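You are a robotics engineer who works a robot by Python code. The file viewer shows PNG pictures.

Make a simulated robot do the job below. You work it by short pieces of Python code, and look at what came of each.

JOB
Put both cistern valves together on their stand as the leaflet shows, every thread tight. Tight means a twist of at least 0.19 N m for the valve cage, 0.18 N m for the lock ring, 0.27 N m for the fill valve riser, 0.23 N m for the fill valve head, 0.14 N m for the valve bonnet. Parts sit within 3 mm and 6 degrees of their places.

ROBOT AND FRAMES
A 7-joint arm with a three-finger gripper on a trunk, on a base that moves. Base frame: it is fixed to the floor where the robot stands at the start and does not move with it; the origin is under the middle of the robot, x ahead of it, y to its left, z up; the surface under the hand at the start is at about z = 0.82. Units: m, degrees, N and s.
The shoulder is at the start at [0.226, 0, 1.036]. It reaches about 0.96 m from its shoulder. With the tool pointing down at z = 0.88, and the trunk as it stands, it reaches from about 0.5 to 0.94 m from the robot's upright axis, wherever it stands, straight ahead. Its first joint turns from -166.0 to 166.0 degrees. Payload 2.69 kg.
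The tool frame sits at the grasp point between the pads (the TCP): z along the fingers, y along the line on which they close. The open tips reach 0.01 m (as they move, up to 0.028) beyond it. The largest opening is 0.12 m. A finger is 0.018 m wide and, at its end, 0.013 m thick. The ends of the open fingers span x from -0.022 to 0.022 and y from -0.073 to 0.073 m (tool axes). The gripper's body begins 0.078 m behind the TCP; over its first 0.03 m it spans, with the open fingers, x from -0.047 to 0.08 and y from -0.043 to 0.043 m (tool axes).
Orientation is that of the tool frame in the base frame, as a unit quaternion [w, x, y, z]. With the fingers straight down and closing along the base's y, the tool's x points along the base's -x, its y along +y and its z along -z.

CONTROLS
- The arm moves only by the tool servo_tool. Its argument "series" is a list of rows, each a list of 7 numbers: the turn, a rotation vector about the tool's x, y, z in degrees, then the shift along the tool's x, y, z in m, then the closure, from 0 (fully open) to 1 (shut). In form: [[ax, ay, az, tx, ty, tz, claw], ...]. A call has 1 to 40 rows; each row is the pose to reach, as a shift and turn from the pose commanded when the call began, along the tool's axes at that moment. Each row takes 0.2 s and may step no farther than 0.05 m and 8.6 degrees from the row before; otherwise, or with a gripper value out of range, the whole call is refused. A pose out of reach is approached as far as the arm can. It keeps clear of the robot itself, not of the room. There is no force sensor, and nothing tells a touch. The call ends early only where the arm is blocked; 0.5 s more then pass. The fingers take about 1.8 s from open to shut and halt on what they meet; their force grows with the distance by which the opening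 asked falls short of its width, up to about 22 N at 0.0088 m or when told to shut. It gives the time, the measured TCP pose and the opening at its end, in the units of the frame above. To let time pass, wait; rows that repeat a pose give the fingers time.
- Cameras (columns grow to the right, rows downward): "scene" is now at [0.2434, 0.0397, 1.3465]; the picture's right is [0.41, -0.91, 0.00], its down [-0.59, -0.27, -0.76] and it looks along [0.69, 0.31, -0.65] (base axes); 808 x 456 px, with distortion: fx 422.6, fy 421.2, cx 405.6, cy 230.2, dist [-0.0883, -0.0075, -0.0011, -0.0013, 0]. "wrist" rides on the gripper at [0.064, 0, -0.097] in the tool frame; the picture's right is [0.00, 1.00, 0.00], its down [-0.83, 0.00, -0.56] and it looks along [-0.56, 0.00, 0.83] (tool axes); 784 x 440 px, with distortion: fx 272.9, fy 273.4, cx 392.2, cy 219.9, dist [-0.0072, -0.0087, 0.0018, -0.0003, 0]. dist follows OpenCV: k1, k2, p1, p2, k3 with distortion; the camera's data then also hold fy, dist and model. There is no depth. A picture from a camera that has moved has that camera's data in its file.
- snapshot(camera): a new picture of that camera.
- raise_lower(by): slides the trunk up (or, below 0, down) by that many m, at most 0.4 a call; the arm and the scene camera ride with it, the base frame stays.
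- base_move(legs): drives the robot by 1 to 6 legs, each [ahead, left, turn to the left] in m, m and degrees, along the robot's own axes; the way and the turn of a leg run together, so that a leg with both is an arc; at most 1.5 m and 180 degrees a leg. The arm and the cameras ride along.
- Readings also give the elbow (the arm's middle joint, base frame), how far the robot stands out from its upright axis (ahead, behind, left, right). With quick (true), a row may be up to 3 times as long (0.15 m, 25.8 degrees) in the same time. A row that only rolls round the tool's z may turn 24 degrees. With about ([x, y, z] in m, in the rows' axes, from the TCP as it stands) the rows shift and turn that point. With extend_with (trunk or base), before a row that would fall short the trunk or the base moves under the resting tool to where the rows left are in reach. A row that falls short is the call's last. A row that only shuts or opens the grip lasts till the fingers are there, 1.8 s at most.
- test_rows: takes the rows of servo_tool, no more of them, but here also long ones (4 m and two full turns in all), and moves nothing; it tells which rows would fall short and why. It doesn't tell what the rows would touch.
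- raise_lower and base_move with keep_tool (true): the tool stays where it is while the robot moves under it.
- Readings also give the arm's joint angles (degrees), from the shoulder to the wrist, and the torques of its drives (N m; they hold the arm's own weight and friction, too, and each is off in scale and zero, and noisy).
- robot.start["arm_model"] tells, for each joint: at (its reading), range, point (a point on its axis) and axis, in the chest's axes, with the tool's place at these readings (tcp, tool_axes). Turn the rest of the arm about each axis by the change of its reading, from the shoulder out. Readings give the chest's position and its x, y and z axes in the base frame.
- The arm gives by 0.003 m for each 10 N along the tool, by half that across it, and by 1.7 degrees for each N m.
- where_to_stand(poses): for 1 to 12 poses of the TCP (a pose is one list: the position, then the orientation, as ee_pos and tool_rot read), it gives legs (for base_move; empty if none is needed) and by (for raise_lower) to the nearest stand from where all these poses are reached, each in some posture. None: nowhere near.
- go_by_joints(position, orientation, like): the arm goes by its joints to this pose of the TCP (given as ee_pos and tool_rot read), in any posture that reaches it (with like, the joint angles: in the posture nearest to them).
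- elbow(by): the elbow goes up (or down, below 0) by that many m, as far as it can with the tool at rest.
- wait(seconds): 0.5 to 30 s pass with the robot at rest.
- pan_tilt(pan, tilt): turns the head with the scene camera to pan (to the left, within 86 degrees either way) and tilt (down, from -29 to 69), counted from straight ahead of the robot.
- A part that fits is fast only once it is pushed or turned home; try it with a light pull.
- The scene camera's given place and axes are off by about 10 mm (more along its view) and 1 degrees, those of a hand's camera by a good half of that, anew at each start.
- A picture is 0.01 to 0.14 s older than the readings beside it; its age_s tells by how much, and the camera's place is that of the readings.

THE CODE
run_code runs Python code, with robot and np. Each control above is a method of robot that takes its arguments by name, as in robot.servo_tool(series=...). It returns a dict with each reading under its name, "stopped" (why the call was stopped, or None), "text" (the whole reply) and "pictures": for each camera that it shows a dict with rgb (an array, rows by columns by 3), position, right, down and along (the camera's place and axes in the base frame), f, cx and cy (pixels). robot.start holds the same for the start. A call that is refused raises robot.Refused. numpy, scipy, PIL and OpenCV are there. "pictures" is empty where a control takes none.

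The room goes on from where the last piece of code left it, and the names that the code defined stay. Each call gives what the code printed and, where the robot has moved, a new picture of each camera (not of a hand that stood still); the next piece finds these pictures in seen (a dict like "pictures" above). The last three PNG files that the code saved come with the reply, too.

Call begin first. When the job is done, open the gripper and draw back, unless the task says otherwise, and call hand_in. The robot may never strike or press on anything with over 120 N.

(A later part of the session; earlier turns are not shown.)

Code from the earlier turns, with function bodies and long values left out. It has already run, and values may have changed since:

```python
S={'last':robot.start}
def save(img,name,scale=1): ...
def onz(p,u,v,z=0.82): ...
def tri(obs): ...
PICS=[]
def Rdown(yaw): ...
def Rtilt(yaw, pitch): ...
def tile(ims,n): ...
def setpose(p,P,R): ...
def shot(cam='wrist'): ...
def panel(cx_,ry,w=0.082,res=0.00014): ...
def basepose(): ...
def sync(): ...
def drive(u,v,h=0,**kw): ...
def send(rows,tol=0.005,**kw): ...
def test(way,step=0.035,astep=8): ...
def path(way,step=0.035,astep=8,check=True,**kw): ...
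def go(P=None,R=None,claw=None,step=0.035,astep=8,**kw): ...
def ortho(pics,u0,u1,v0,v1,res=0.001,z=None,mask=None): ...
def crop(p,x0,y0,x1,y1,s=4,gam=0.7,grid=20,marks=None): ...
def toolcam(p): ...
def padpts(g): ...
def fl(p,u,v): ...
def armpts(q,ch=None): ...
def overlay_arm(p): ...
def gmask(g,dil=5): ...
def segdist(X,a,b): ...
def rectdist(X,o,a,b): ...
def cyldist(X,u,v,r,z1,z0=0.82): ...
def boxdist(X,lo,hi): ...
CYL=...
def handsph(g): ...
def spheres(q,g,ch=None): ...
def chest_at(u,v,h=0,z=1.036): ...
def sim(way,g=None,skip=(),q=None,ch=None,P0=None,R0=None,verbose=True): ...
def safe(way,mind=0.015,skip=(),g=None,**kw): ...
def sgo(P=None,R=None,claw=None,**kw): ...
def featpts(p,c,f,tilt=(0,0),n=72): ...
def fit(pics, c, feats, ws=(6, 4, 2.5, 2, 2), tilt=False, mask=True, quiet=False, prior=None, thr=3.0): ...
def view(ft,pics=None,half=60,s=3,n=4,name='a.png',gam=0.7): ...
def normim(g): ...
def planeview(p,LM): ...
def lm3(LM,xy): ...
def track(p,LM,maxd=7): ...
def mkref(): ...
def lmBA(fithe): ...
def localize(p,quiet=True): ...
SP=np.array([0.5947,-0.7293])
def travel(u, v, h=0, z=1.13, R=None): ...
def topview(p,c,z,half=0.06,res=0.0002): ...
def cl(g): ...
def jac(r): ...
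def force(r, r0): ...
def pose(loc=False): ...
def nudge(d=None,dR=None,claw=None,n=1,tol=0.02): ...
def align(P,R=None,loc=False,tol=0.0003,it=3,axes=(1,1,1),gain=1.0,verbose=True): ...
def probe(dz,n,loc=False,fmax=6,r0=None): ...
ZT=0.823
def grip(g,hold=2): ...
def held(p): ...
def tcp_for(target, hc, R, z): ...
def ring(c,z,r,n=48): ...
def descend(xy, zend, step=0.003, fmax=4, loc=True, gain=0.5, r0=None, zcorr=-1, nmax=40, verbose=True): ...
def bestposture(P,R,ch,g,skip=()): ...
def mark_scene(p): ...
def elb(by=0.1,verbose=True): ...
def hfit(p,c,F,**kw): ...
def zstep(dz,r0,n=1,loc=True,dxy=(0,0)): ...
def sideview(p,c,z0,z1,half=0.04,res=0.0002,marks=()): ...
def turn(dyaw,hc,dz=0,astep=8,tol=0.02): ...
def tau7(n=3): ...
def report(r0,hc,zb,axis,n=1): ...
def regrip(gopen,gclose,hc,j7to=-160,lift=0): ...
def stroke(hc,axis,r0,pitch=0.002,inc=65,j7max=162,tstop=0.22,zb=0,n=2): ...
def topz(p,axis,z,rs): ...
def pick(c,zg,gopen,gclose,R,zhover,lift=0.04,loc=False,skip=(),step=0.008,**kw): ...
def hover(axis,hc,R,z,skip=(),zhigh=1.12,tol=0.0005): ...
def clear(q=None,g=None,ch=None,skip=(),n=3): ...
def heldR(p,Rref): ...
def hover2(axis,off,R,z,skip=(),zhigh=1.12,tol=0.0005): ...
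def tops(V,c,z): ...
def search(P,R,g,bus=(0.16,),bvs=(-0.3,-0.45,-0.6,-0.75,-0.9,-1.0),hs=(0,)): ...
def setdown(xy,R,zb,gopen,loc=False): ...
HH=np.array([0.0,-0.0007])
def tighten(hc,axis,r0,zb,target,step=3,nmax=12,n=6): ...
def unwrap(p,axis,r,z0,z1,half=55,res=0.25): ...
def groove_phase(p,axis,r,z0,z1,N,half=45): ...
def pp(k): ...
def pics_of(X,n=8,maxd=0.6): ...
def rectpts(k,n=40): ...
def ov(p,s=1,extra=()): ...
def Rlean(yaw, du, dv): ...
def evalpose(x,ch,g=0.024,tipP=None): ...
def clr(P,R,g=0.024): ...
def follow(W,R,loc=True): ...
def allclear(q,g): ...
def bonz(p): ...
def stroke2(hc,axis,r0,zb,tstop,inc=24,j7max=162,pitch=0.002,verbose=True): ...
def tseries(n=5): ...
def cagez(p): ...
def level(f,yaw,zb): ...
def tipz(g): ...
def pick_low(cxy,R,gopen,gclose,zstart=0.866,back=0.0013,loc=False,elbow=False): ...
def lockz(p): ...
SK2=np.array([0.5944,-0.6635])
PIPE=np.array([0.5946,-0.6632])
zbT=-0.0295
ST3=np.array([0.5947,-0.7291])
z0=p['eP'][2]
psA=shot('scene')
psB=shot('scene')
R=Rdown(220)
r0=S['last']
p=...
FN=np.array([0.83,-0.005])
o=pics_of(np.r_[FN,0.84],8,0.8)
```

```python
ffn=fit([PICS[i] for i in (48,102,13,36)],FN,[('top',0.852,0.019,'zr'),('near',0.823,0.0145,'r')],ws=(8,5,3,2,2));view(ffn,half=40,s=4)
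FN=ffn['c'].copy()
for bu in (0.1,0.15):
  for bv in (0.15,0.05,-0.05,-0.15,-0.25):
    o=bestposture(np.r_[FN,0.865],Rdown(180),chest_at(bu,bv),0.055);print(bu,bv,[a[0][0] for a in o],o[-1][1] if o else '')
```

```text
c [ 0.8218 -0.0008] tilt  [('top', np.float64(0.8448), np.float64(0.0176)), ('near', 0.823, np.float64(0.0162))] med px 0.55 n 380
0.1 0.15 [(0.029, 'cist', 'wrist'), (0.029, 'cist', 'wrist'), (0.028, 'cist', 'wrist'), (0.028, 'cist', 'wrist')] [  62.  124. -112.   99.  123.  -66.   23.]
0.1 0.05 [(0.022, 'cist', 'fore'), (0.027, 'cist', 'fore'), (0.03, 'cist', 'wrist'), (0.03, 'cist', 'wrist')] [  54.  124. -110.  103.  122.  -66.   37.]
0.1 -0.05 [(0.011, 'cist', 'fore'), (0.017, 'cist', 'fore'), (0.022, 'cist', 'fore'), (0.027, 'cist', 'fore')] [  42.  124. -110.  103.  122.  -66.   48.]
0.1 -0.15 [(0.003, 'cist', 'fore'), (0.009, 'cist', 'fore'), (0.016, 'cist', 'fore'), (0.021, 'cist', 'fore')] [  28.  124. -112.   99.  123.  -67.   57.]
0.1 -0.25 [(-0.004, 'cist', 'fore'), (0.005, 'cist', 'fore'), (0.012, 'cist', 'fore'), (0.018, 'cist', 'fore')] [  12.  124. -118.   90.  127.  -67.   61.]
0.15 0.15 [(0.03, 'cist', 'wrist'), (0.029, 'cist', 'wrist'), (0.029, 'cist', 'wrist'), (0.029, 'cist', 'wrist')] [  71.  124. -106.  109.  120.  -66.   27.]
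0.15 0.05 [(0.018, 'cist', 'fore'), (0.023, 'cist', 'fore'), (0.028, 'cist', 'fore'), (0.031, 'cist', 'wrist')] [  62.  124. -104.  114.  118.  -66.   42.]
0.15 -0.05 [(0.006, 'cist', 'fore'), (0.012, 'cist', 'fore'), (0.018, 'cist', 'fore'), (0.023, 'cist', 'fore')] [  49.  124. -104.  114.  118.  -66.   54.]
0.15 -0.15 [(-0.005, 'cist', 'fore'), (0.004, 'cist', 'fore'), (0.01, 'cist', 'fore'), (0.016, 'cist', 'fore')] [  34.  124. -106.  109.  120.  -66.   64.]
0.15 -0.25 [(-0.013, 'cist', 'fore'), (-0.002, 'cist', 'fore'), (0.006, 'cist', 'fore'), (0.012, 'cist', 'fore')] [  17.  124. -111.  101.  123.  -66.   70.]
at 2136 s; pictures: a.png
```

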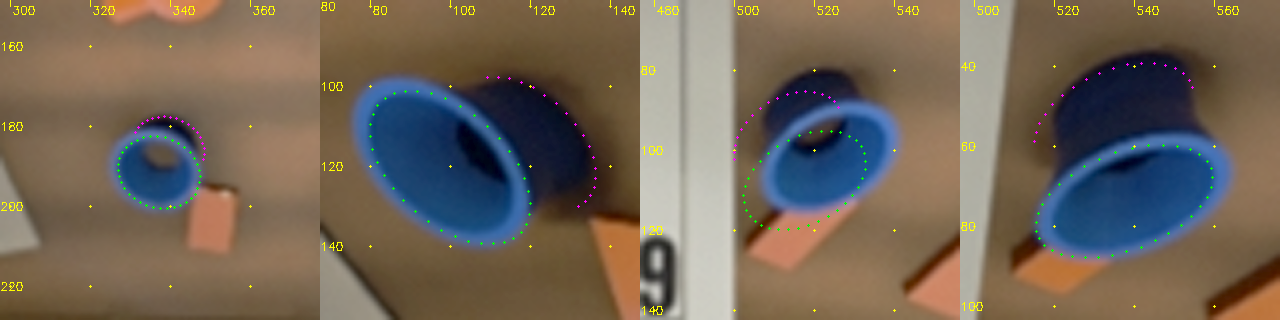

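```python
travel(0.08,-0.35,R=Rdown(180));drive(0.09,0.13)
S['last']=robot.pan_tilt(pan=-5,tilt=36)
R=Rdown(180);V=[]
sgo([0.76,0.06,1.05],R,cl(0.06),tol=0.008)
sgo([0.80,0.02,0.96],R,tol=0.008);V.append(pose())
sgo([0.785,0.005,0.91],R,tol=0.008);V.append(pose())
sgo([0.82,0.003,0.905],R,tol=0.008);V.append(pose())
print(clear());save(tile([crop(v,292,80,492,280,3,0.6) for v in V],3),'a.png')
```

```text
t 2142.0 P [ 0.6616 -0.2638  1.1291] yaw -179.8 zax [-0.004 -0.001 -1.   ] gap 0.0545 stop None
   j [45.0, 116.6, -55.3, 103.7, 127.5, -112.9, 73.1] tau [0.64, 12.24, 8.62, -3.54, 0.39, 0.06, 0.05] base [ 0.081 -0.353] -1.5 elb [ 0.543 -0.565  1.203] trunk [-0.603, 0.01]
t 2146.1 P [0.6672 0.2236 1.1295] yaw -179.0 zax [-0.007 -0.002 -1.   ] gap 0.0545 stop None
   j [45.0, 116.6, -55.3, 103.7, 127.5, -113.0, 73.1] tau [0.94, 12.89, 8.42, -3.78, 0.39, 0.07, 0.05] base [0.088 0.13 ] -0.9 elb [ 0.551 -0.081  1.205] trunk [-0.603, 0.01]
[(0.042, 'cist', 'hand'), (0.067, 'cistbase', 'fing'), (0.096, 'mosaic', 'fing')]
at 2152 s; pictures: scene, wrist, a.png
```

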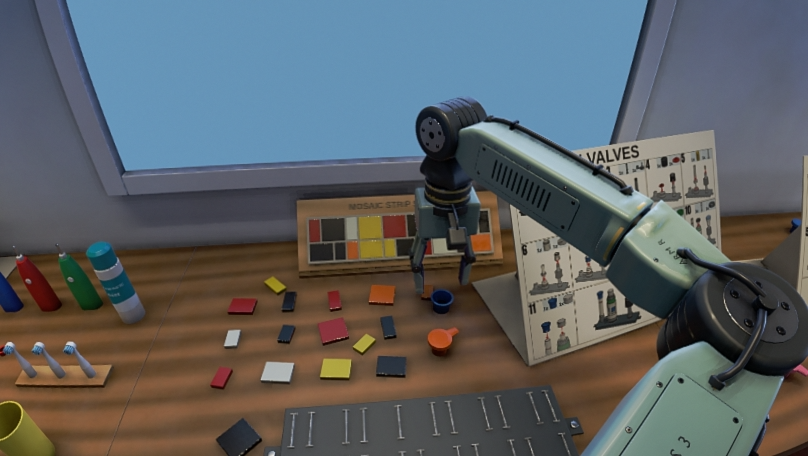

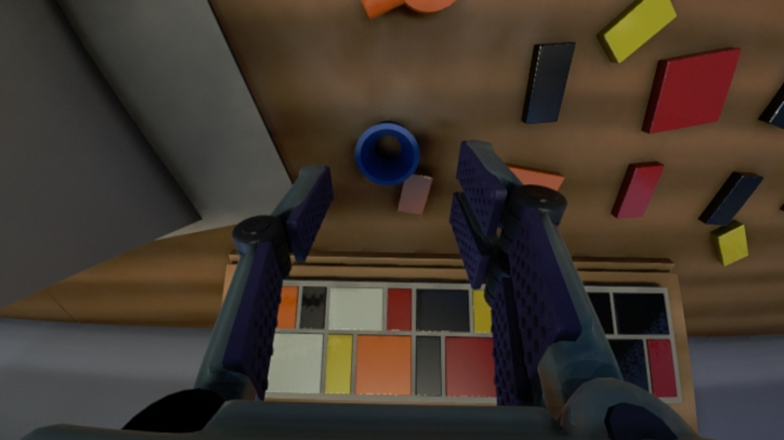

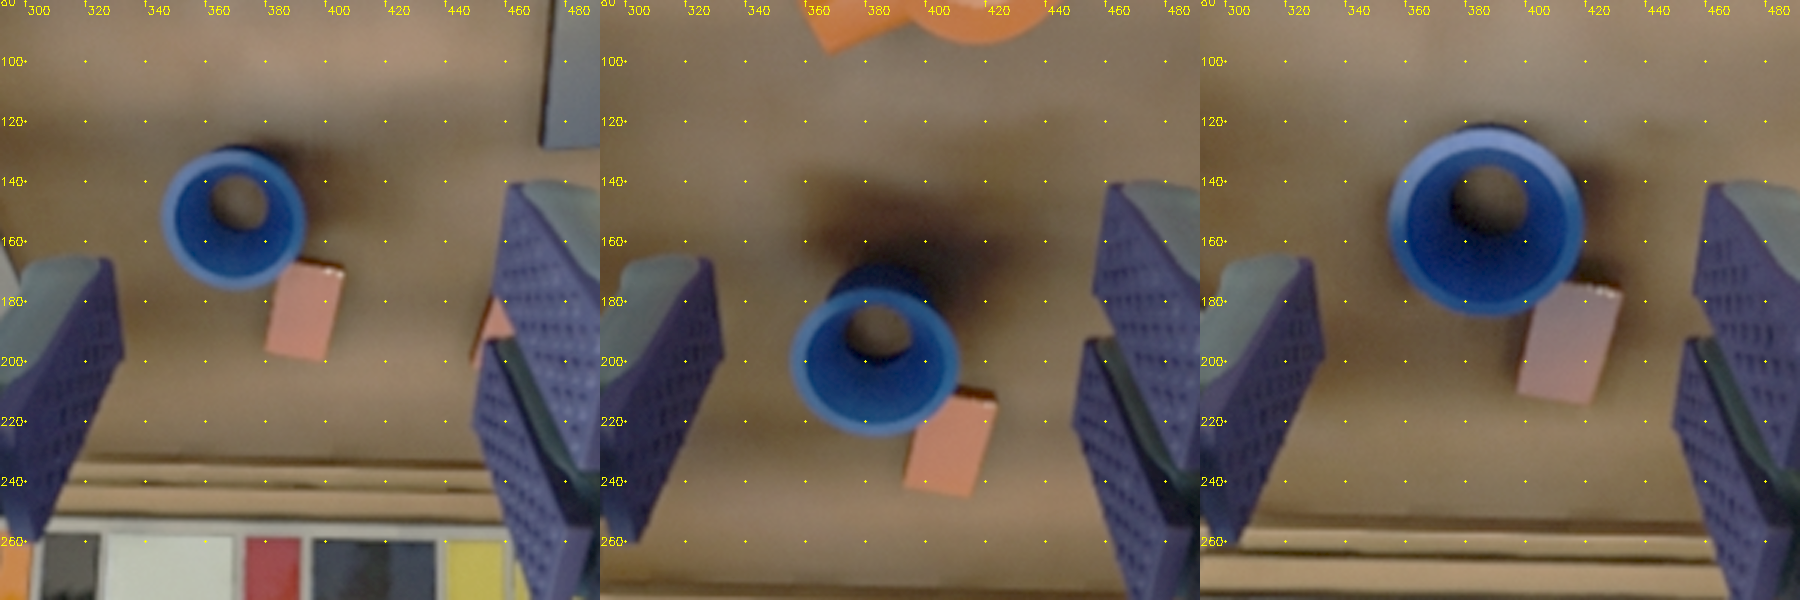

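```python
X,e=tri([(V[0],369.5,152.5),(V[1],383,200),(V[2],387,153.5)]);print(X,e)
ffn=fit(V+[PICS[102]],X[:2],[('top',X[2],0.0195,'zr'),('top',X[2],0.016,'zr'),('near',0.823,0.0145,'r')],ws=(2,2,1.5));view(ffn,half=40,s=5)
print([onz(V[2],u,v,0.828).round(3) for u,v in ((412,174),(432,177),(422,214),(397,211))])
```

```text
[ 0.8186 -0.0004  0.8457] [array([ 0.5, -0.2]), array([-0.7,  0.1]), array([0.1, 0.2])]
c [ 0.8198 -0.0006] tilt  [('top', np.float64(0.8463), np.float64(0.0191)), ('top', np.float64(0.8465), np.float64(0.0157)), ('near', 0.823, np.float64(0.0147))] med px 0.30 n 709
[array([0.839, 0.016, 0.828]), array([0.841, 0.03 , 0.828]), array([0.872, 0.025, 0.828]), array([0.869, 0.006, 0.828])]
at 2152 s; pictures: a.png
```

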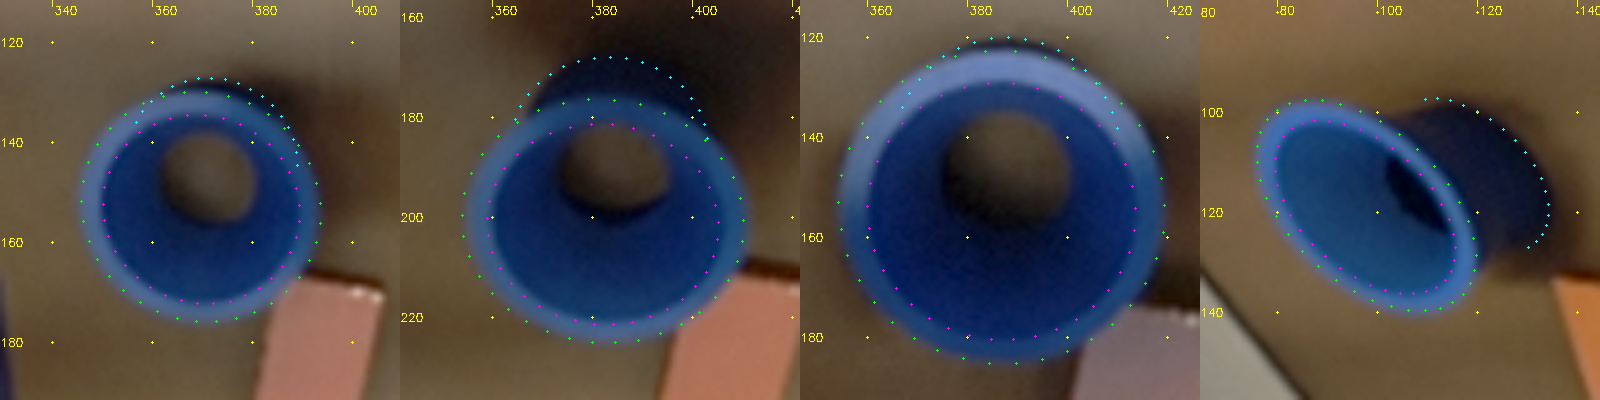

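```python
ffn=fit(V[2:],ffn['c'],[('top',0.8463,0.0191,''),('top',0.8463,0.0157,'')],ws=(2,2,1.5))
c=tcp_for(ffn['c'],HH,R,0)[:2]
sgo([c[0],c[1],0.885],R,cl(0.05),tol=0.008);p=align(np.r_[c,0.882],R,it=2,tol=0.0006,gain=0.7)
r0=S['last'];p=descend(c,0.862,0.007,fmax=5,loc=False,r0=r0,gain=0.6)
pa=p;print(clear())
grip(0.032);p0=pose();nudge([0,0,0.012],n=2);nudge([-0.003,0.002,0.025],n=2);p=pose()
zbN=ZT-p0['eP'][2];S['ztilt']=zbN+0.0233
FF=[('top',zbN+0.0233,0.0191,''),('top',zbN+0.0233,0.0157,''),('near',zbN,0.0143,'')]
hn=hfit(p,HH,FF,ws=(4,3,2,1.5),tilt=True);view(hn,half=60,s=6);print(S['last']['finger_gap'])
save(tile([crop(a,322,110,462,250,4,0.6) for a in (pa,p0,p)],3),'b.png')
```

```text
c [ 0.8198 -0.0005] tilt  [('top', 0.8463, 0.0191), ('top', 0.8463, 0.0157)] med px 0.10 n 146
  align err [-1.27 -2.11 -3.25] 0.17 nloc None
  align err [-1.13  0.37 -1.63] 0.15 nloc None
  align err [-0.06  1.1  -0.56] 0.38 nloc None
z 0.8751 xy err [-1.3 -0.5] lag [0.5 0.1 0.5] F [0.1 0.3 0.3] n None
z 0.8677 xy err [-0.8 -0.1] lag [0.2 0.1 0.1] F [ 0.1  0.2 -0.1] n None
z 0.8619 xy err [-0.6 -0.5] lag [-0.1 -0.3  0.1] F [ 0.3 -0.   0.6] n None
[(0.028, 'cist', 'wrist'), (0.039, 'cistbase', 'fing'), (0.079, 'mosaic', 'fing')]
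gap 0.0369
c [-0.001  -0.0005] tilt [-1.1 -0.2] [('top', np.float64(-0.0156), 0.0191), ('top', np.float64(-0.0156), 0.0157), ('near', np.float64(-0.0389), 0.0143)] med px 0.33 n 183
0.0369
at 2158 s; pictures: scene, wrist, a.png, b.png
```

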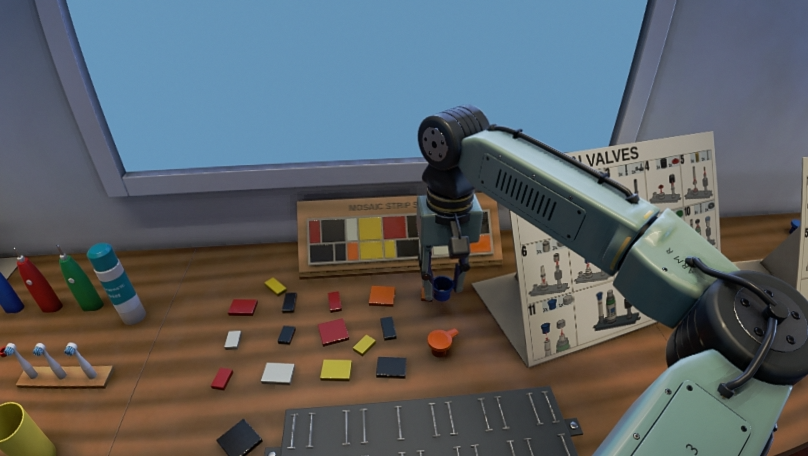

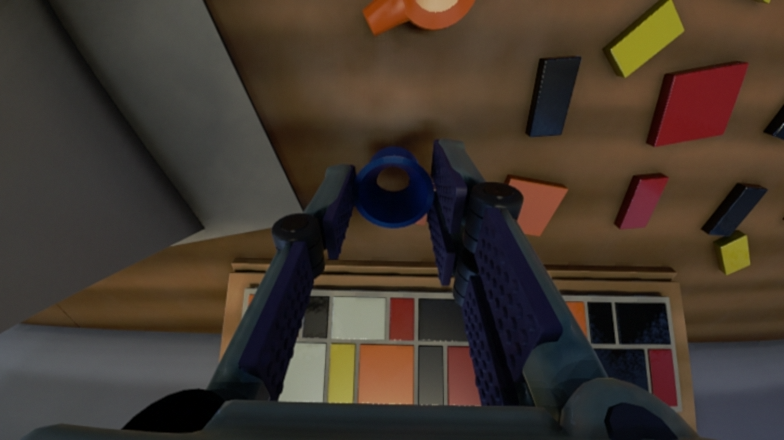

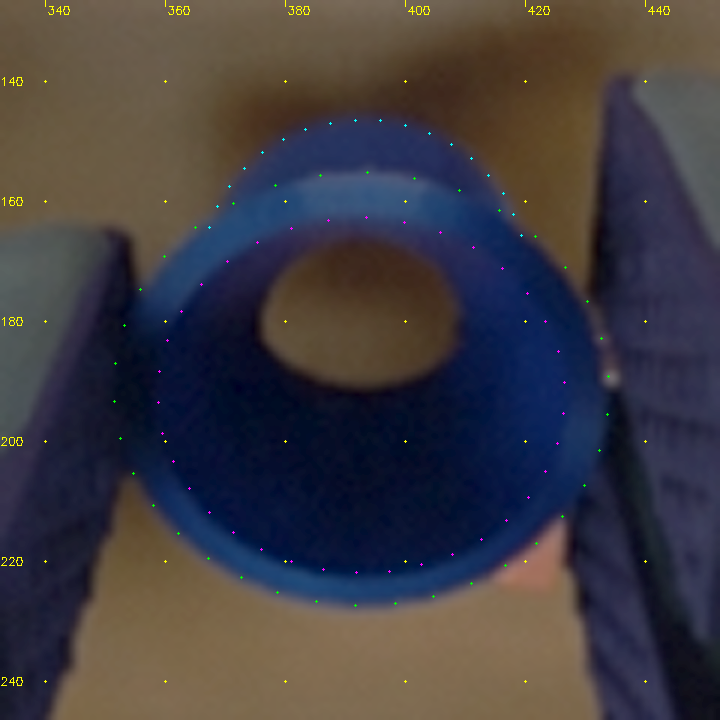

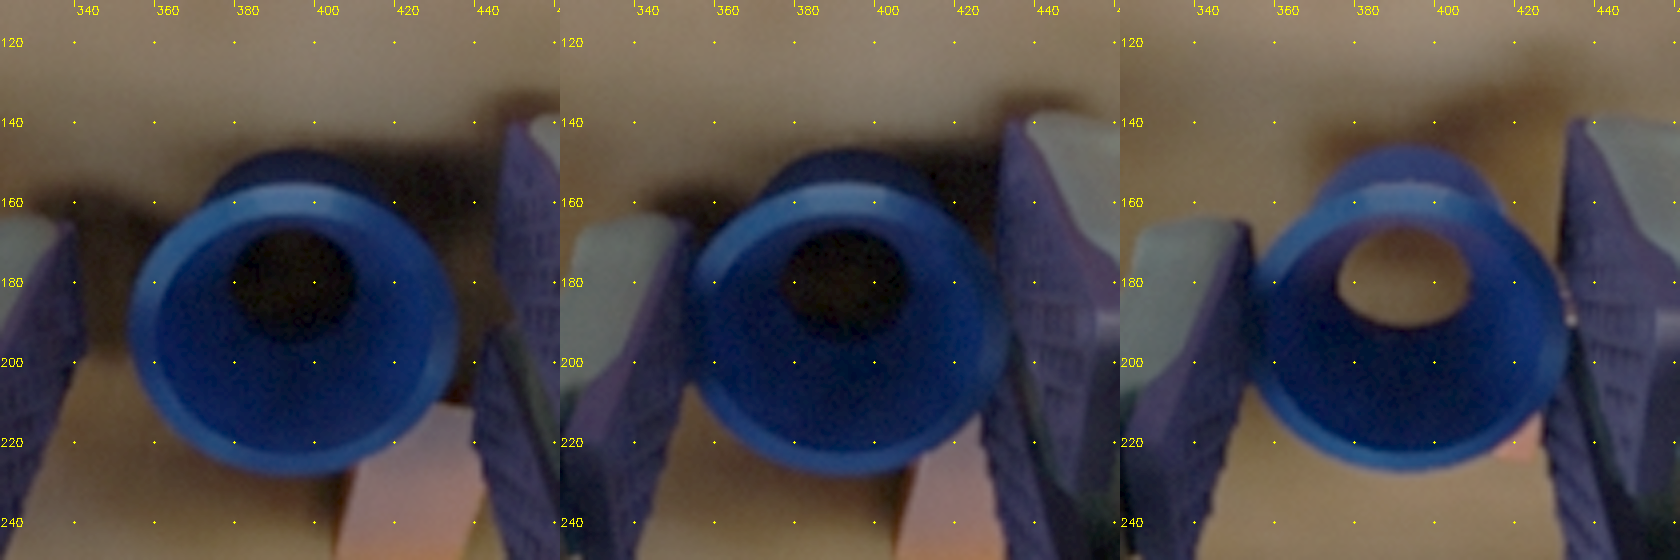

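```python
sgo([0.80,0.03,0.98],R,tol=0.008);sgo([0.70,0.10,1.10],R,tol=0.008)
p=pose();hn=hfit(p,hn['c'],FF,ws=(4,3,2,1.5),tilt=True)
travel(0.05,-0.35,R=R);p=pose();hn=hfit(p,hn['c'],FF,ws=(4,3,2,1.5),tilt=True)
drive(0.04,-0.76)
S['last']=robot.pan_tilt(pan=12,tilt=36)
V=[]
for yaw,o in ((165,(0.036,0.0)),(195,(0.036,0.005))):
    R=Rdown(yaw);P=np.r_[PIPE+o,1.04]
    safe([([P[0],P[1],1.07],R,None),(P,None,None)],tol=0.008,mind=0.012);V.append(pose(True))
    hn=hfit(V[-1],hn['c'],FF,ws=(4,3,2,1.5),tilt=True)
print([v['nloc'] for v in V])
fpt=fit(V,PIPE,[('top',0.980,0.0081,'r'),('top',0.979,0.011,'r')],ws=(2,2,1.5));view(fpt,half=35,s=7)
view(hn,half=60,s=6,name='b.png')
```

```text
c [-0.0011 -0.0007] tilt [ 0.1 -0.7] [('top', np.float64(-0.0156), 0.0191), ('top', np.float64(-0.0156), 0.0157), ('near', np.float64(-0.0389), 0.0143)] med px 0.33 n 182
t 2167.0 P [ 0.6319 -0.2485  1.1296] yaw -179.4 zax [ 0.001  0.002 -1.   ] gap 0.0369 stop None
   j [48.5, 120.1, -57.0, 103.7, 129.5, -109.8, 70.5] tau [0.25, 12.52, 7.83, -4.09, 0.37, -0.08, 0.08] base [ 0.051 -0.341] -0.7 elb [ 0.501 -0.553  1.224] trunk [-0.602, 0.011]
c [-0.001  -0.0007] tilt [-0.  -0.6] [('top', np.float64(-0.0156), 0.0191), ('top', np.float64(-0.0156), 0.0157), ('near', np.float64(-0.0389), 0.0143)] med px 0.31 n 176
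t 2170.9 P [ 0.6209 -0.6597  1.1304] yaw -179.7 zax [ 0.  0. -1.] gap 0.0369 stop None
   j [48.5, 120.1, -57.0, 103.7, 129.5, -109.8, 70.5] tau [0.39, 12.46, 8.09, -4.02, 0.3, 0.02, 0.08] base [ 0.04 -0.75] -0.8 elb [ 0.486 -0.964  1.222] trunk [-0.602, 0.011]
c [-0.001  -0.0005] tilt [-0.1 -0.4] [('top', np.float64(-0.0156), 0.0191), ('top', np.float64(-0.0156), 0.0157), ('near', np.float64(-0.0389), 0.0143)] med px 0.37 n 180
c [-0.001  -0.0006] tilt [ 0.1 -0.5] [('top', np.float64(-0.0156), 0.0191), ('top', np.float64(-0.0156), 0.0157), ('near', np.float64(-0.0389), 0.0143)] med px 0.34 n 180
[87, 176]
c [ 0.5946 -0.6632] tilt  [('top', 0.98, np.float64(0.0081)), ('top', 0.979, np.float64(0.0108))] med px 0.28 n 292
at 2174 s; pictures: scene, wrist, a.png, b.png
```

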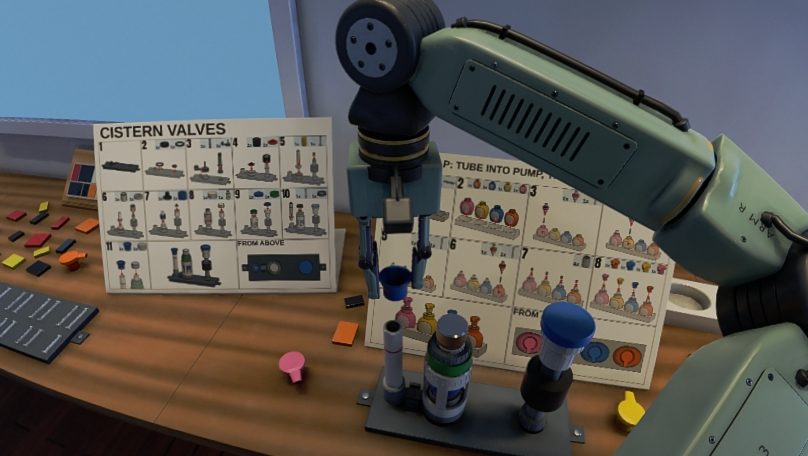

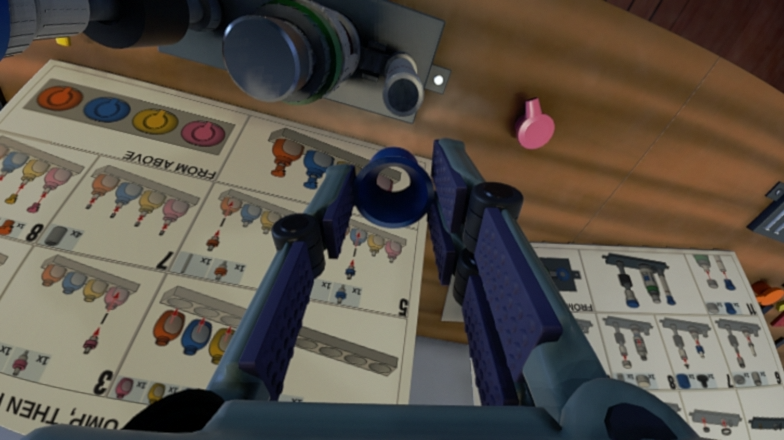

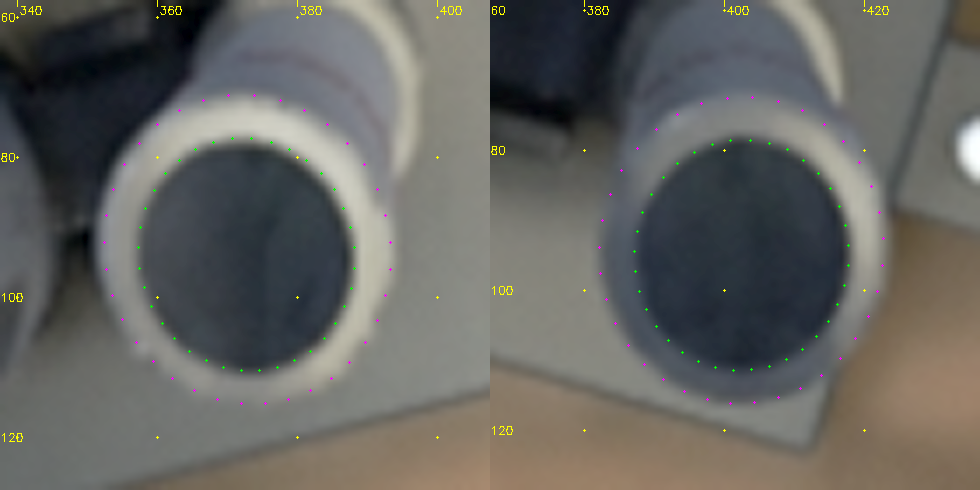

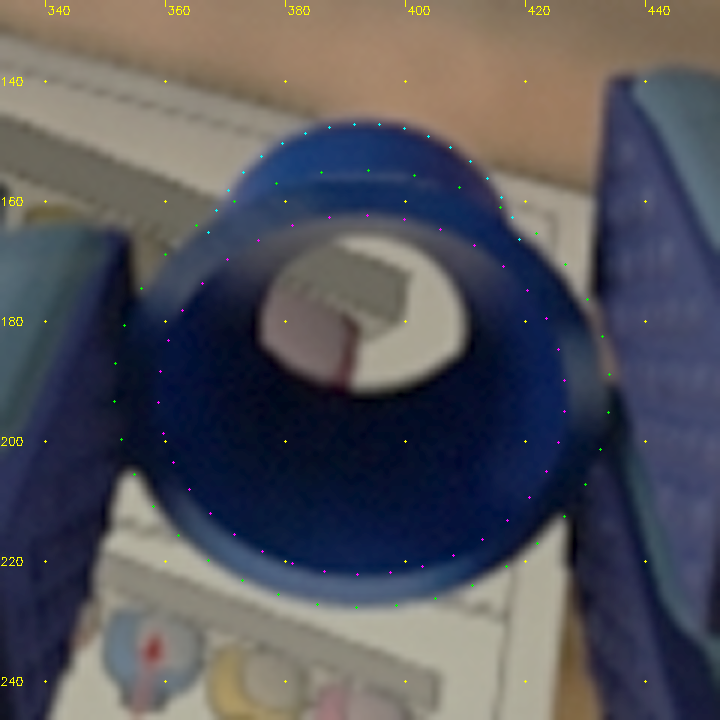

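```python
HN=np.array([-0.0005,-0.0006]);zbN2=zbN+0.0006;R=Rdown(195)
P=tcp_for(PIPE,HN,R,0.980+0.005-zbN2)
sim([([P[0],P[1],1.04],R,None),(P-[0,0,0.018],R,None)],g=0.047,skip=('ovp',))
go([P[0],P[1],1.04],step=0.015);go(P,step=0.006)
p=align(P,R,loc=True,gain=0.6,it=3,tol=0.0004);r0=S['last']
p=descend(P[:2],0.964-zbN2,0.0012,fmax=3.5,loc=True,gain=0.5,r0=r0,zcorr=0.978-zbN2)
print('bottom',p['eP'][2]+zbN2)
hn2=hfit(p,hn['c'],FF,ws=(4,3,2,1.5),tilt=True);view(hn2,half=60,s=6)
ps=shot('scene');save(crop(ps,340,260,460,380,7,0.6),'b.png')
```

```text
sim [(0.009, 'flushneck', 'fing'), (0.011, 'flush', 'fing'), (0.02, 'flushcage', 'fing')] q [  50.  105.  -61.  124.  119. -104.   66.] err 0.0
  align err [ 0.37 -0.91 -0.86] 0.07 nloc 147
  align err [ 0.2  -0.02  0.24] 0.10 nloc 146
z 1.0220 xy err [-1.  -1.2] lag [-1.3 -0.7  0.4] F [ 0.2  0.1 -2.3] n 145
z 1.0210 xy err [-1.1 -0.3] lag [-1.9 -0.3  0.6] F [ 0.3  0.2 -1.3] n 145
z 1.0201 xy err [-0.1 -0.1] lag [-1.5 -0.3  0.8] F [ 0.2  0.1 -1.3] n 141
z 1.0189 xy err [-0.1  0. ] lag [-1.5 -0.2  0.9] F [-0.   0.1 -1.3] n 141
z 1.0170 xy err [0.7 0.2] lag [-0.8 -0.   0.1] F [-0.9 -0.1 -0.5] n 140
z 1.0161 xy err [ 0.6 -0.4] lag [-0.5 -0.5  0.5] F [-0.8  1.1 -0.5] n 140
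z 1.0151 xy err [ 0.4 -0.4] lag [-0.7 -0.5  0.7] F [-0.7  0.6  0.5] n 139
z 1.0127 xy err [ 1.  -0.1] lag [-0.1 -0.2 -0.5] F [-1.   0.7 -0.9] n 137
z 1.0118 xy err [1.  0.1] lag [-0.2 -0.1 -0.2] F [-0.7  0.2 -0.2] n 136
z 1.0104 xy err [0.7 0. ] lag [-0.4 -0.1 -0.4] F [-0.1  0.1 -0.6] n 133
z 1.0101 xy err [0.5 0.2] lag [-0.7  0.1  0.4] F [-0.8  0.1  2.8] n 133
z 1.0099 xy err [0.  0.1] lag [-1.1  0.   1.4] F [-2.7  1.9  3.7] n 132
contact
bottom 0.9715033452378801
c [-0.0014 -0.0003] tilt [-1.8  0.7] [('top', np.float64(-0.0156), 0.0191), ('top', np.float64(-0.0156), 0.0157), ('near', np.float64(-0.0389), 0.0143)] med px 0.34 n 181
at 2182 s; pictures: scene, wrist, a.png, b.png
```

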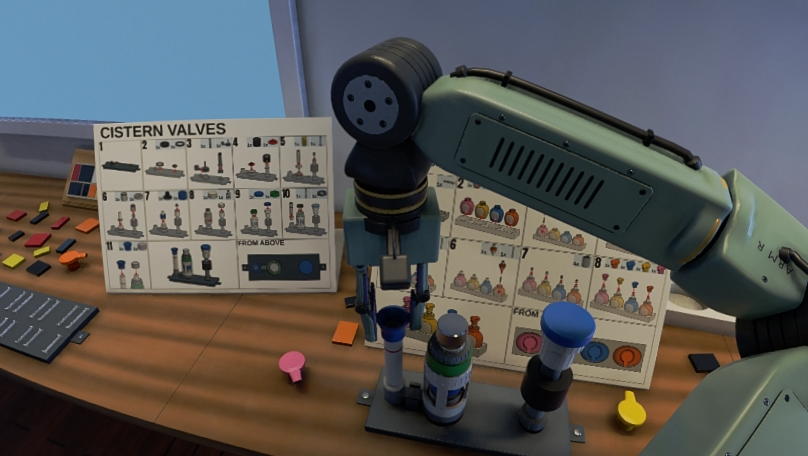

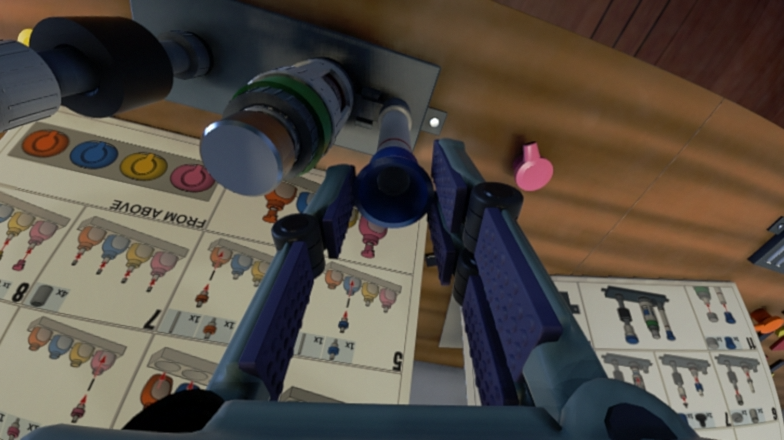

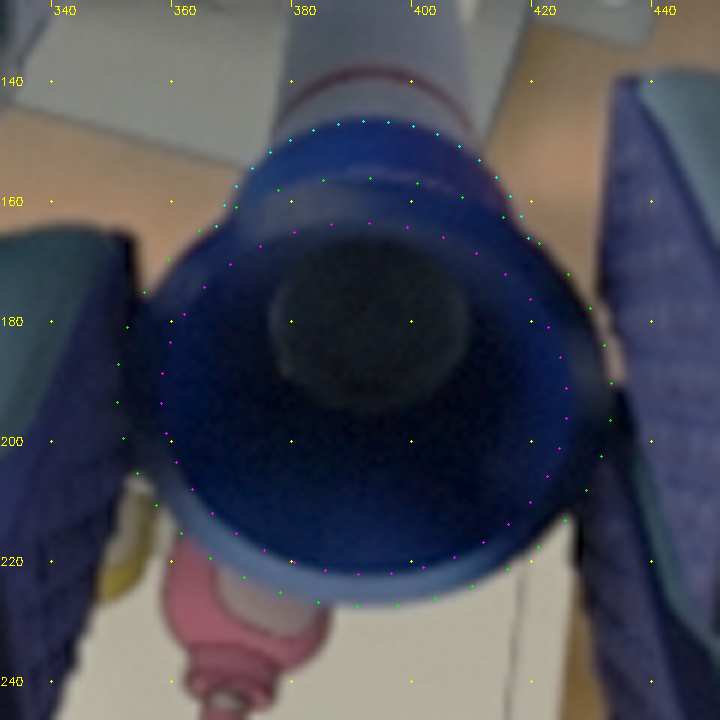

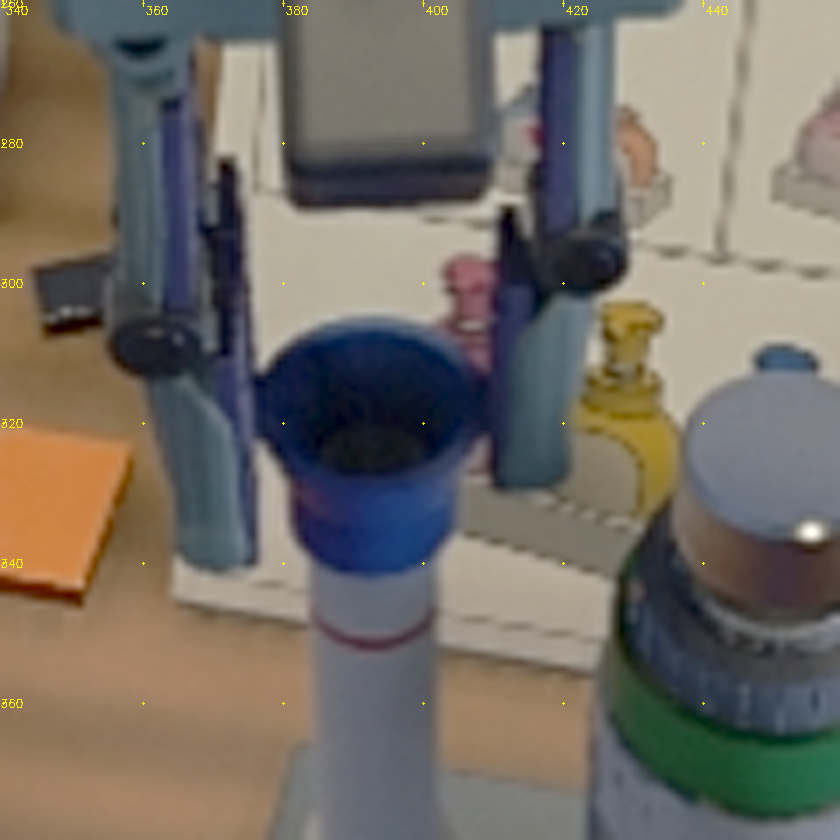

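```python
p=zstep(-0.001,r0,3)
nudge([0,0,p['eP'][2]-S['P'][2]-0.0005],n=2);grip(0.047);pa=pose(True)
nudge([0,0,0.025],n=3);p=pose(True)
FR=[('top',0.995,0.0191,'z'),('near',0.9715,0.0143,'z')]
f0=fit([p],PIPE,FR,ws=(3,2,1.5),prior=lambda x:(x[:2]-PIPE)*1e5)
grip(0.021);r0=S['last'];c=tcp_for(PIPE,HH,R,0)[:2]
p=descend(c,1.012,0.0015,fmax=3,loc=True,gain=0.4,r0=r0,verbose=False);print(p['eP'])
for i in range(7):
    p=zstep(-0.0015,r0,1)
    if force(S['last'],r0)[2]>22: break
ps=shot('scene');save(crop(ps,340,260,460,380,7,0.6),'b.png')
nudge([0,0,0.024],n=4);grip(0.047);p=pose(True)
f1=fit([p],PIPE,FR,ws=(3,2,1.5),prior=lambda x:(x[:2]-PIPE)*1e5)
save(tile([view(f,half=55,s=5,name=None) for f in (f0,f1)],2),'a.png')
```

```text
cmd 1.0074 est [ 0.5943 -0.6638  1.0098] lag [-1.1 -0.   2.3] F [-2.5  1.7  6.8] gap 0.0369 n 134
cmd 1.0064 est [ 0.5947 -0.6636  1.0079] lag [-0.7  0.2  1.4] F [-2.1  0.4  6.6] gap 0.0364 n 130
cmd 1.0054 est [ 0.5947 -0.6636  1.0078] lag [-0.7  0.2  2.3] F [-2.   0.2  5.7] gap 0.0364 n 130
gap 0.0472
c [ 0.5946 -0.6632] tilt  [('top', np.float64(0.9942), 0.0191), ('near', np.float64(0.9707), 0.0143)] med px 0.29 n 108
gap 0.0208
contact
[ 0.5941 -0.6642  1.022 ]
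cmd 1.0188 est [ 0.594  -0.6641  1.022 ] lag [-0.8 -1.1  3.3] F [ 0.1 -1.2 11.9] gap 0.0208 n 146
cmd 1.0173 est [ 0.5943 -0.664   1.022 ] lag [-0.5 -1.   4.8] F [-1.3 -1.  12.3] gap 0.0208 n 146
cmd 1.0158 est [ 0.594  -0.6639  1.0219] lag [-0.8 -0.9  6.2] F [-0.1 -2.8 19.8] gap 0.0208 n 146
cmd 1.0143 est [ 0.594  -0.6639  1.022 ] lag [-0.8 -0.9  7.7] F [ 0.7 -3.7 20.8] gap 0.0208 n 146
cmd 1.0128 est [ 0.5939 -0.664   1.022 ] lag [-0.9 -0.9  9.2] F [ 0.5 -1.7 23.4] gap 0.0208 n 146
gap 0.047
c [ 0.5946 -0.6632] tilt  [('top', np.float64(0.9942), 0.0191), ('near', np.float64(0.9707), 0.0143)] med px 0.28 n 109
at 2197 s; pictures: scene, wrist, b.png, a.png
```

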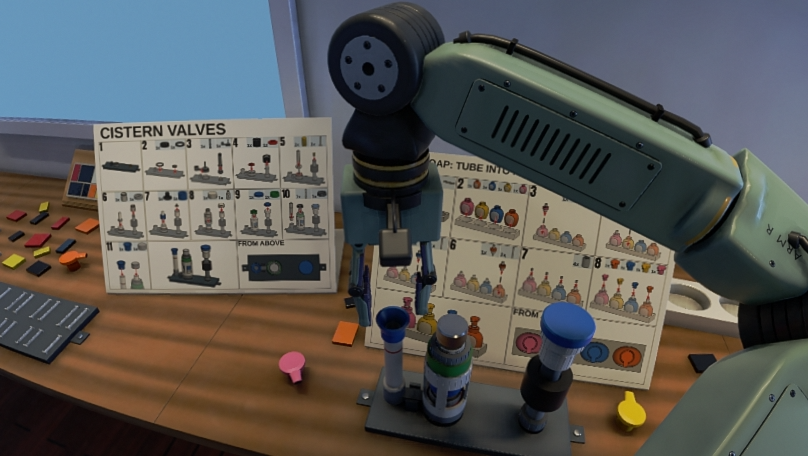

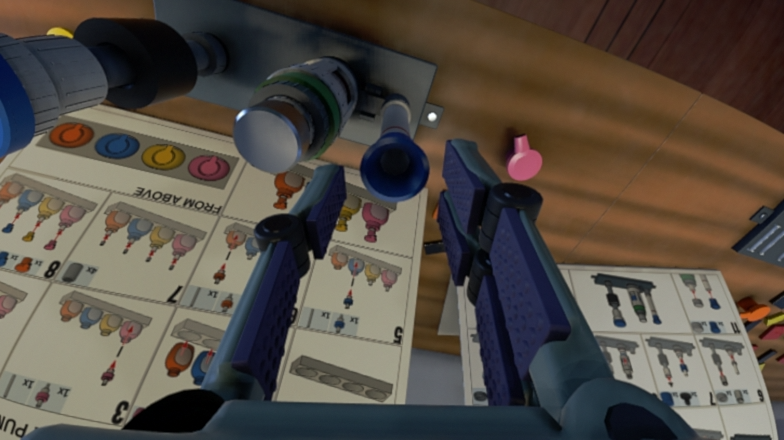

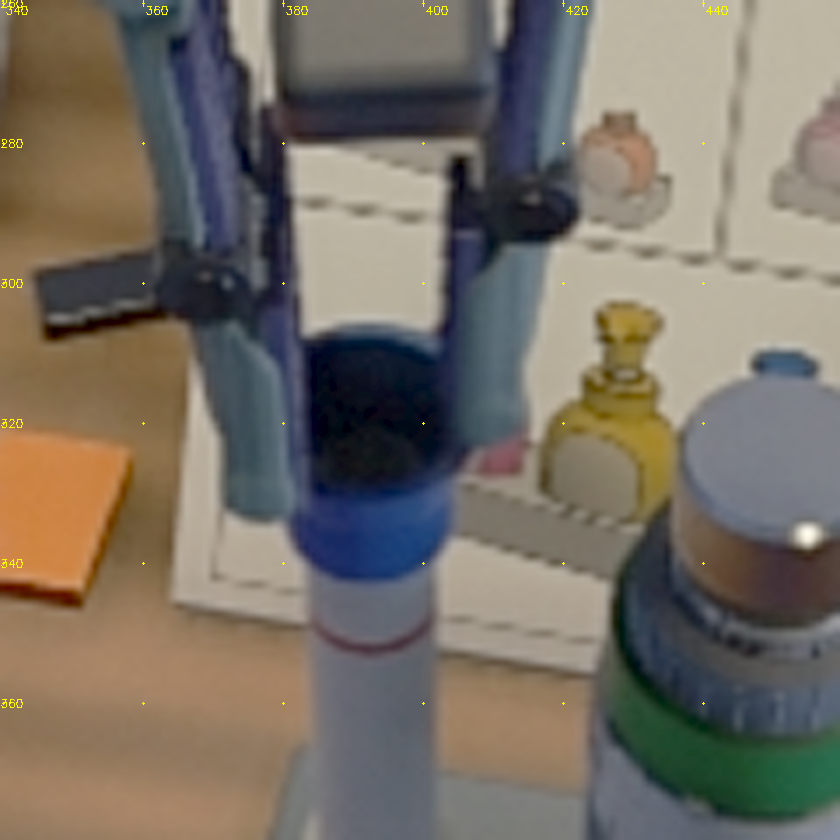

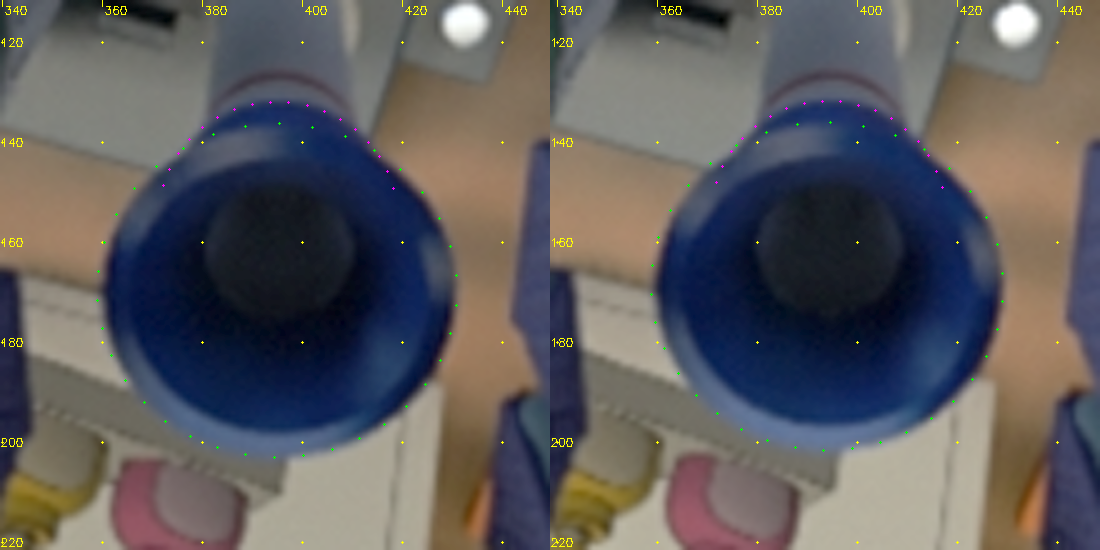

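```python
P=tcp_for(PIPE,HH,R,1.009);go(P,step=0.008);p=align(P,R,loc=True,gain=0.6,it=2,tol=0.0004)
r0=S['last'];grip(0.030);p=pose(True);z0=p['eP'][2];print(p['eP'],force(S['last'],r0).round(1))
for i in range(5):
    p=zstep(0.0007,r0,1)
    if force(S['last'],r0)[2]<-5 or p['eP'][2]-z0>0.0012: break
f2=fit([p],PIPE,FR,ws=(3,2,1.5),prior=lambda x:(x[:2]-PIPE)*1e5)
nudge([0,0,z0-S['P'][2]-0.0015],n=2);print(force(S['last'],r0).round(1))
grip(0.047);nudge([0,0,0.024],n=3);p=pose(True)
f3=fit([p],PIPE,FR,ws=(3,2,1.5),prior=lambda x:(x[:2]-PIPE)*1e5)
CYL['ovp']=(SK2[0],SK2[1],0.02,0.996)
go([S['P'][0],S['P'][1],1.10])
```

```text
align err [-0.07  0.97  0.78] 0.04 nloc 132
  align err [ 0.19 -0.15 -0.22] 0.05 nloc 133
gap 0.0371
[ 0.5945 -0.6637  1.0093] [-0.1 -0.1  0.9]
cmd 1.0102 est [ 0.5941 -0.6638  1.0093] lag [-0.6 -0.5 -0.9] F [ 1.4  0.1 -1.8] gap 0.0371 n 133
cmd 1.0109 est [ 0.5942 -0.6637  1.0094] lag [-0.5 -0.5 -1.5] F [ 0.8  0.4 -1.7] gap 0.0371 n 133
cmd 1.0116 est [ 0.5943 -0.6637  1.0094] lag [-0.4 -0.5 -2.2] F [ 0.5  0.3 -6.9] gap 0.0371 n 132
c [ 0.5946 -0.6632] tilt  [('top', np.float64(0.994), 0.0191), ('near', np.float64(0.9699), 0.0143)] med px 0.26 n 87
[-0.1 -0.9  2.3]
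gap 0.0465
c [ 0.5946 -0.6632] tilt  [('top', np.float64(0.9948), 0.0191), ('near', np.float64(0.9719), 0.0143)] med px 0.45 n 109
at 2204 s; pictures: scene, wrist
```

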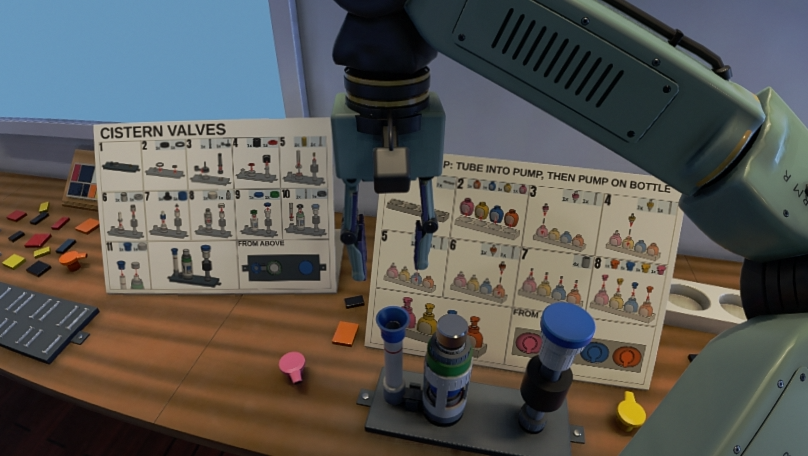

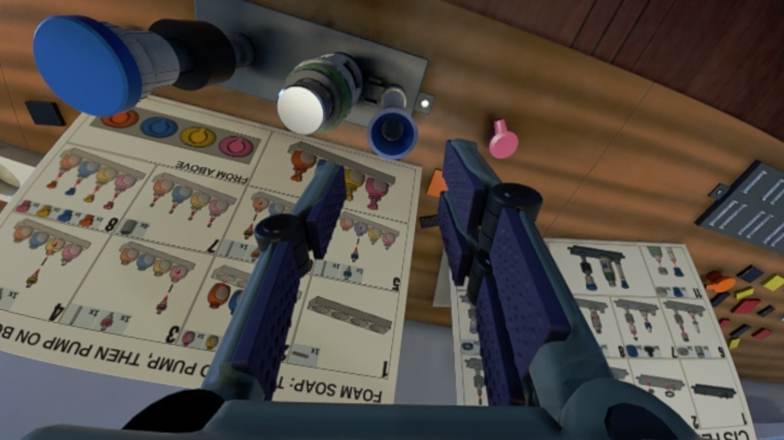

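```python
sgo([0.60,-0.68,1.11],Rdown(180),cl(0.12),tol=0.008)
drive(0.0,-0.86)
V=[]
R_=Rtilt(180,30)
for v_,z in ((-0.70,0.985),(-0.80,0.995)):
    P_=np.array([0.505,v_,z])
    safe([([0.515,v_,1.08],R_,None),(P_,None,None)],tol=0.008,mind=0.015);V.append(pose(True))
safe([([0.515,-0.80,1.08],None,None),([0.58,-0.76,1.12],Rdown(180),None)],tol=0.008)
save(np.hstack([sideview(V[0],np.array([0.5945,-0.70]),0.82,1.04,0.08,0.00022),sideview(V[1],np.array([0.5945,-0.82]),0.82,1.04,0.08,0.00022)]),'a.png')
save(panel(1.5,2,w=0.10,res=0.00011),'b.png')
```

```text
t 2206.8 P [ 0.5593 -0.7887  1.1107] yaw 180.0 zax [ 0.001  0.002 -1.   ] gap 0.1195 stop None
   j [51.8, 114.9, -53.6, 110.8, 128.7, -110.6, 74.0] tau [0.75, 12.48, 8.27, -3.98, 0.38, 0.11, 0.08] base [-0.001 -0.859] -0.8 elb [ 0.44  -1.094  1.193] trunk [-0.603, 0.01]
UNSAFE [(0.041, 'flush', 'fing'), (0.044, 'fill', 'fing'), (0.048, 'flushneck', 'fing')] [  53.   98.  -46.  147.  104. -109.   94.] 0.022145936542868935
Traceback (most recent call last):
  File "code222", line 7, in <module>
    safe([([0.515,v_,1.08],R_,None),(P_,None,None)],tol=0.008,mind=0.015);V.append(pose(True))
    ~~~~^^^^^^^^^^^^^^^^^^^^^^^^^^^^^^^^^^^^^^^^^^^^^^^^^^^^^^^^^^^^^^^^^
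  File "code27", line 4, in safe
    if w[0][0]<mind or e>0.004: print('UNSAFE',w,q.round(0),e);raise Stop('unsafe')
                                                               ^^^^^^^^^^^^^^^^^^^^
Stop: unsafe
at 2209 s; pictures: scene, wrist
```

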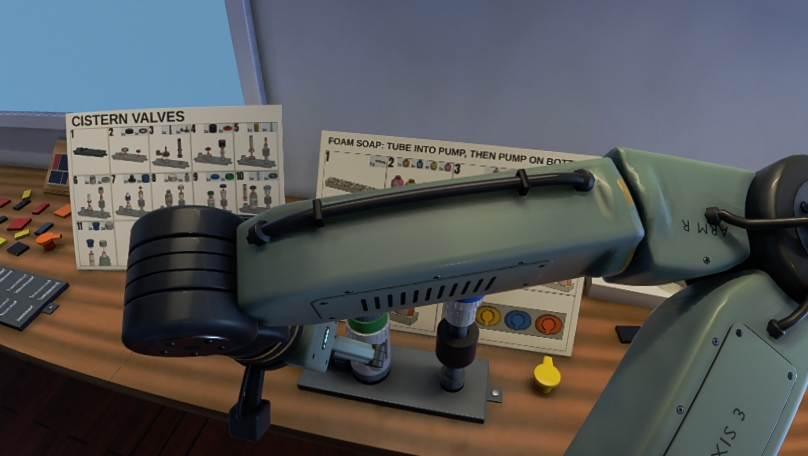

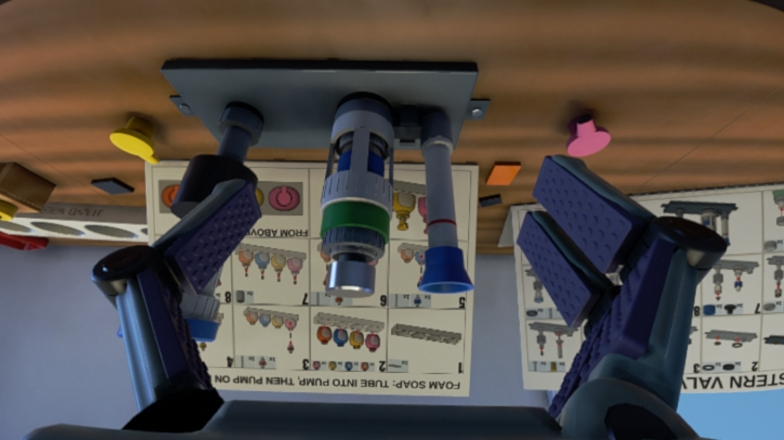

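```python
print(clear())
drive(0.0,-0.99);print(clear());V.append(pose(True))
safe([([S['P'][0]+0.02,S['P'][1],1.08],None,None),([0.58,-0.86,1.12],Rdown(180),None)],tol=0.008)
save(np.hstack([sideview(V[0],np.array([0.5945,-0.70]),0.81,1.05,0.08,0.00024),sideview(V[1],np.array([0.5945,-0.835]),0.81,1.05,0.08,0.00024)]),'a.png')
save(panel(1.5,2,w=0.10,res=0.00011),'b.png')
```

```text
[(0.055, 'ovp', 'fing'), (0.065, 'flushcage', 'fing'), (0.067, 'flushneck', 'fing')]
t 2210.6 P [ 0.5059 -0.8303  0.9837] yaw -179.8 zax [ 0.5   -0.003 -0.866] gap 0.1195 stop None
   j [39.4, 114.3, -58.5, 145.5, 101.0, -96.9, 110.3] tau [0.55, 9.63, 6.96, -4.56, -0.37, -0.23, 0.1] base [-0.003 -0.99 ] -0.5 elb [ 0.49  -1.174  1.194] trunk [-0.602, 0.011]
[(0.055, 'flushcage', 'fing'), (0.055, 'flushneck', 'fing'), (0.059, 'flush', 'fing')]
at 2212 s; pictures: scene, wrist, a.png, b.png
```

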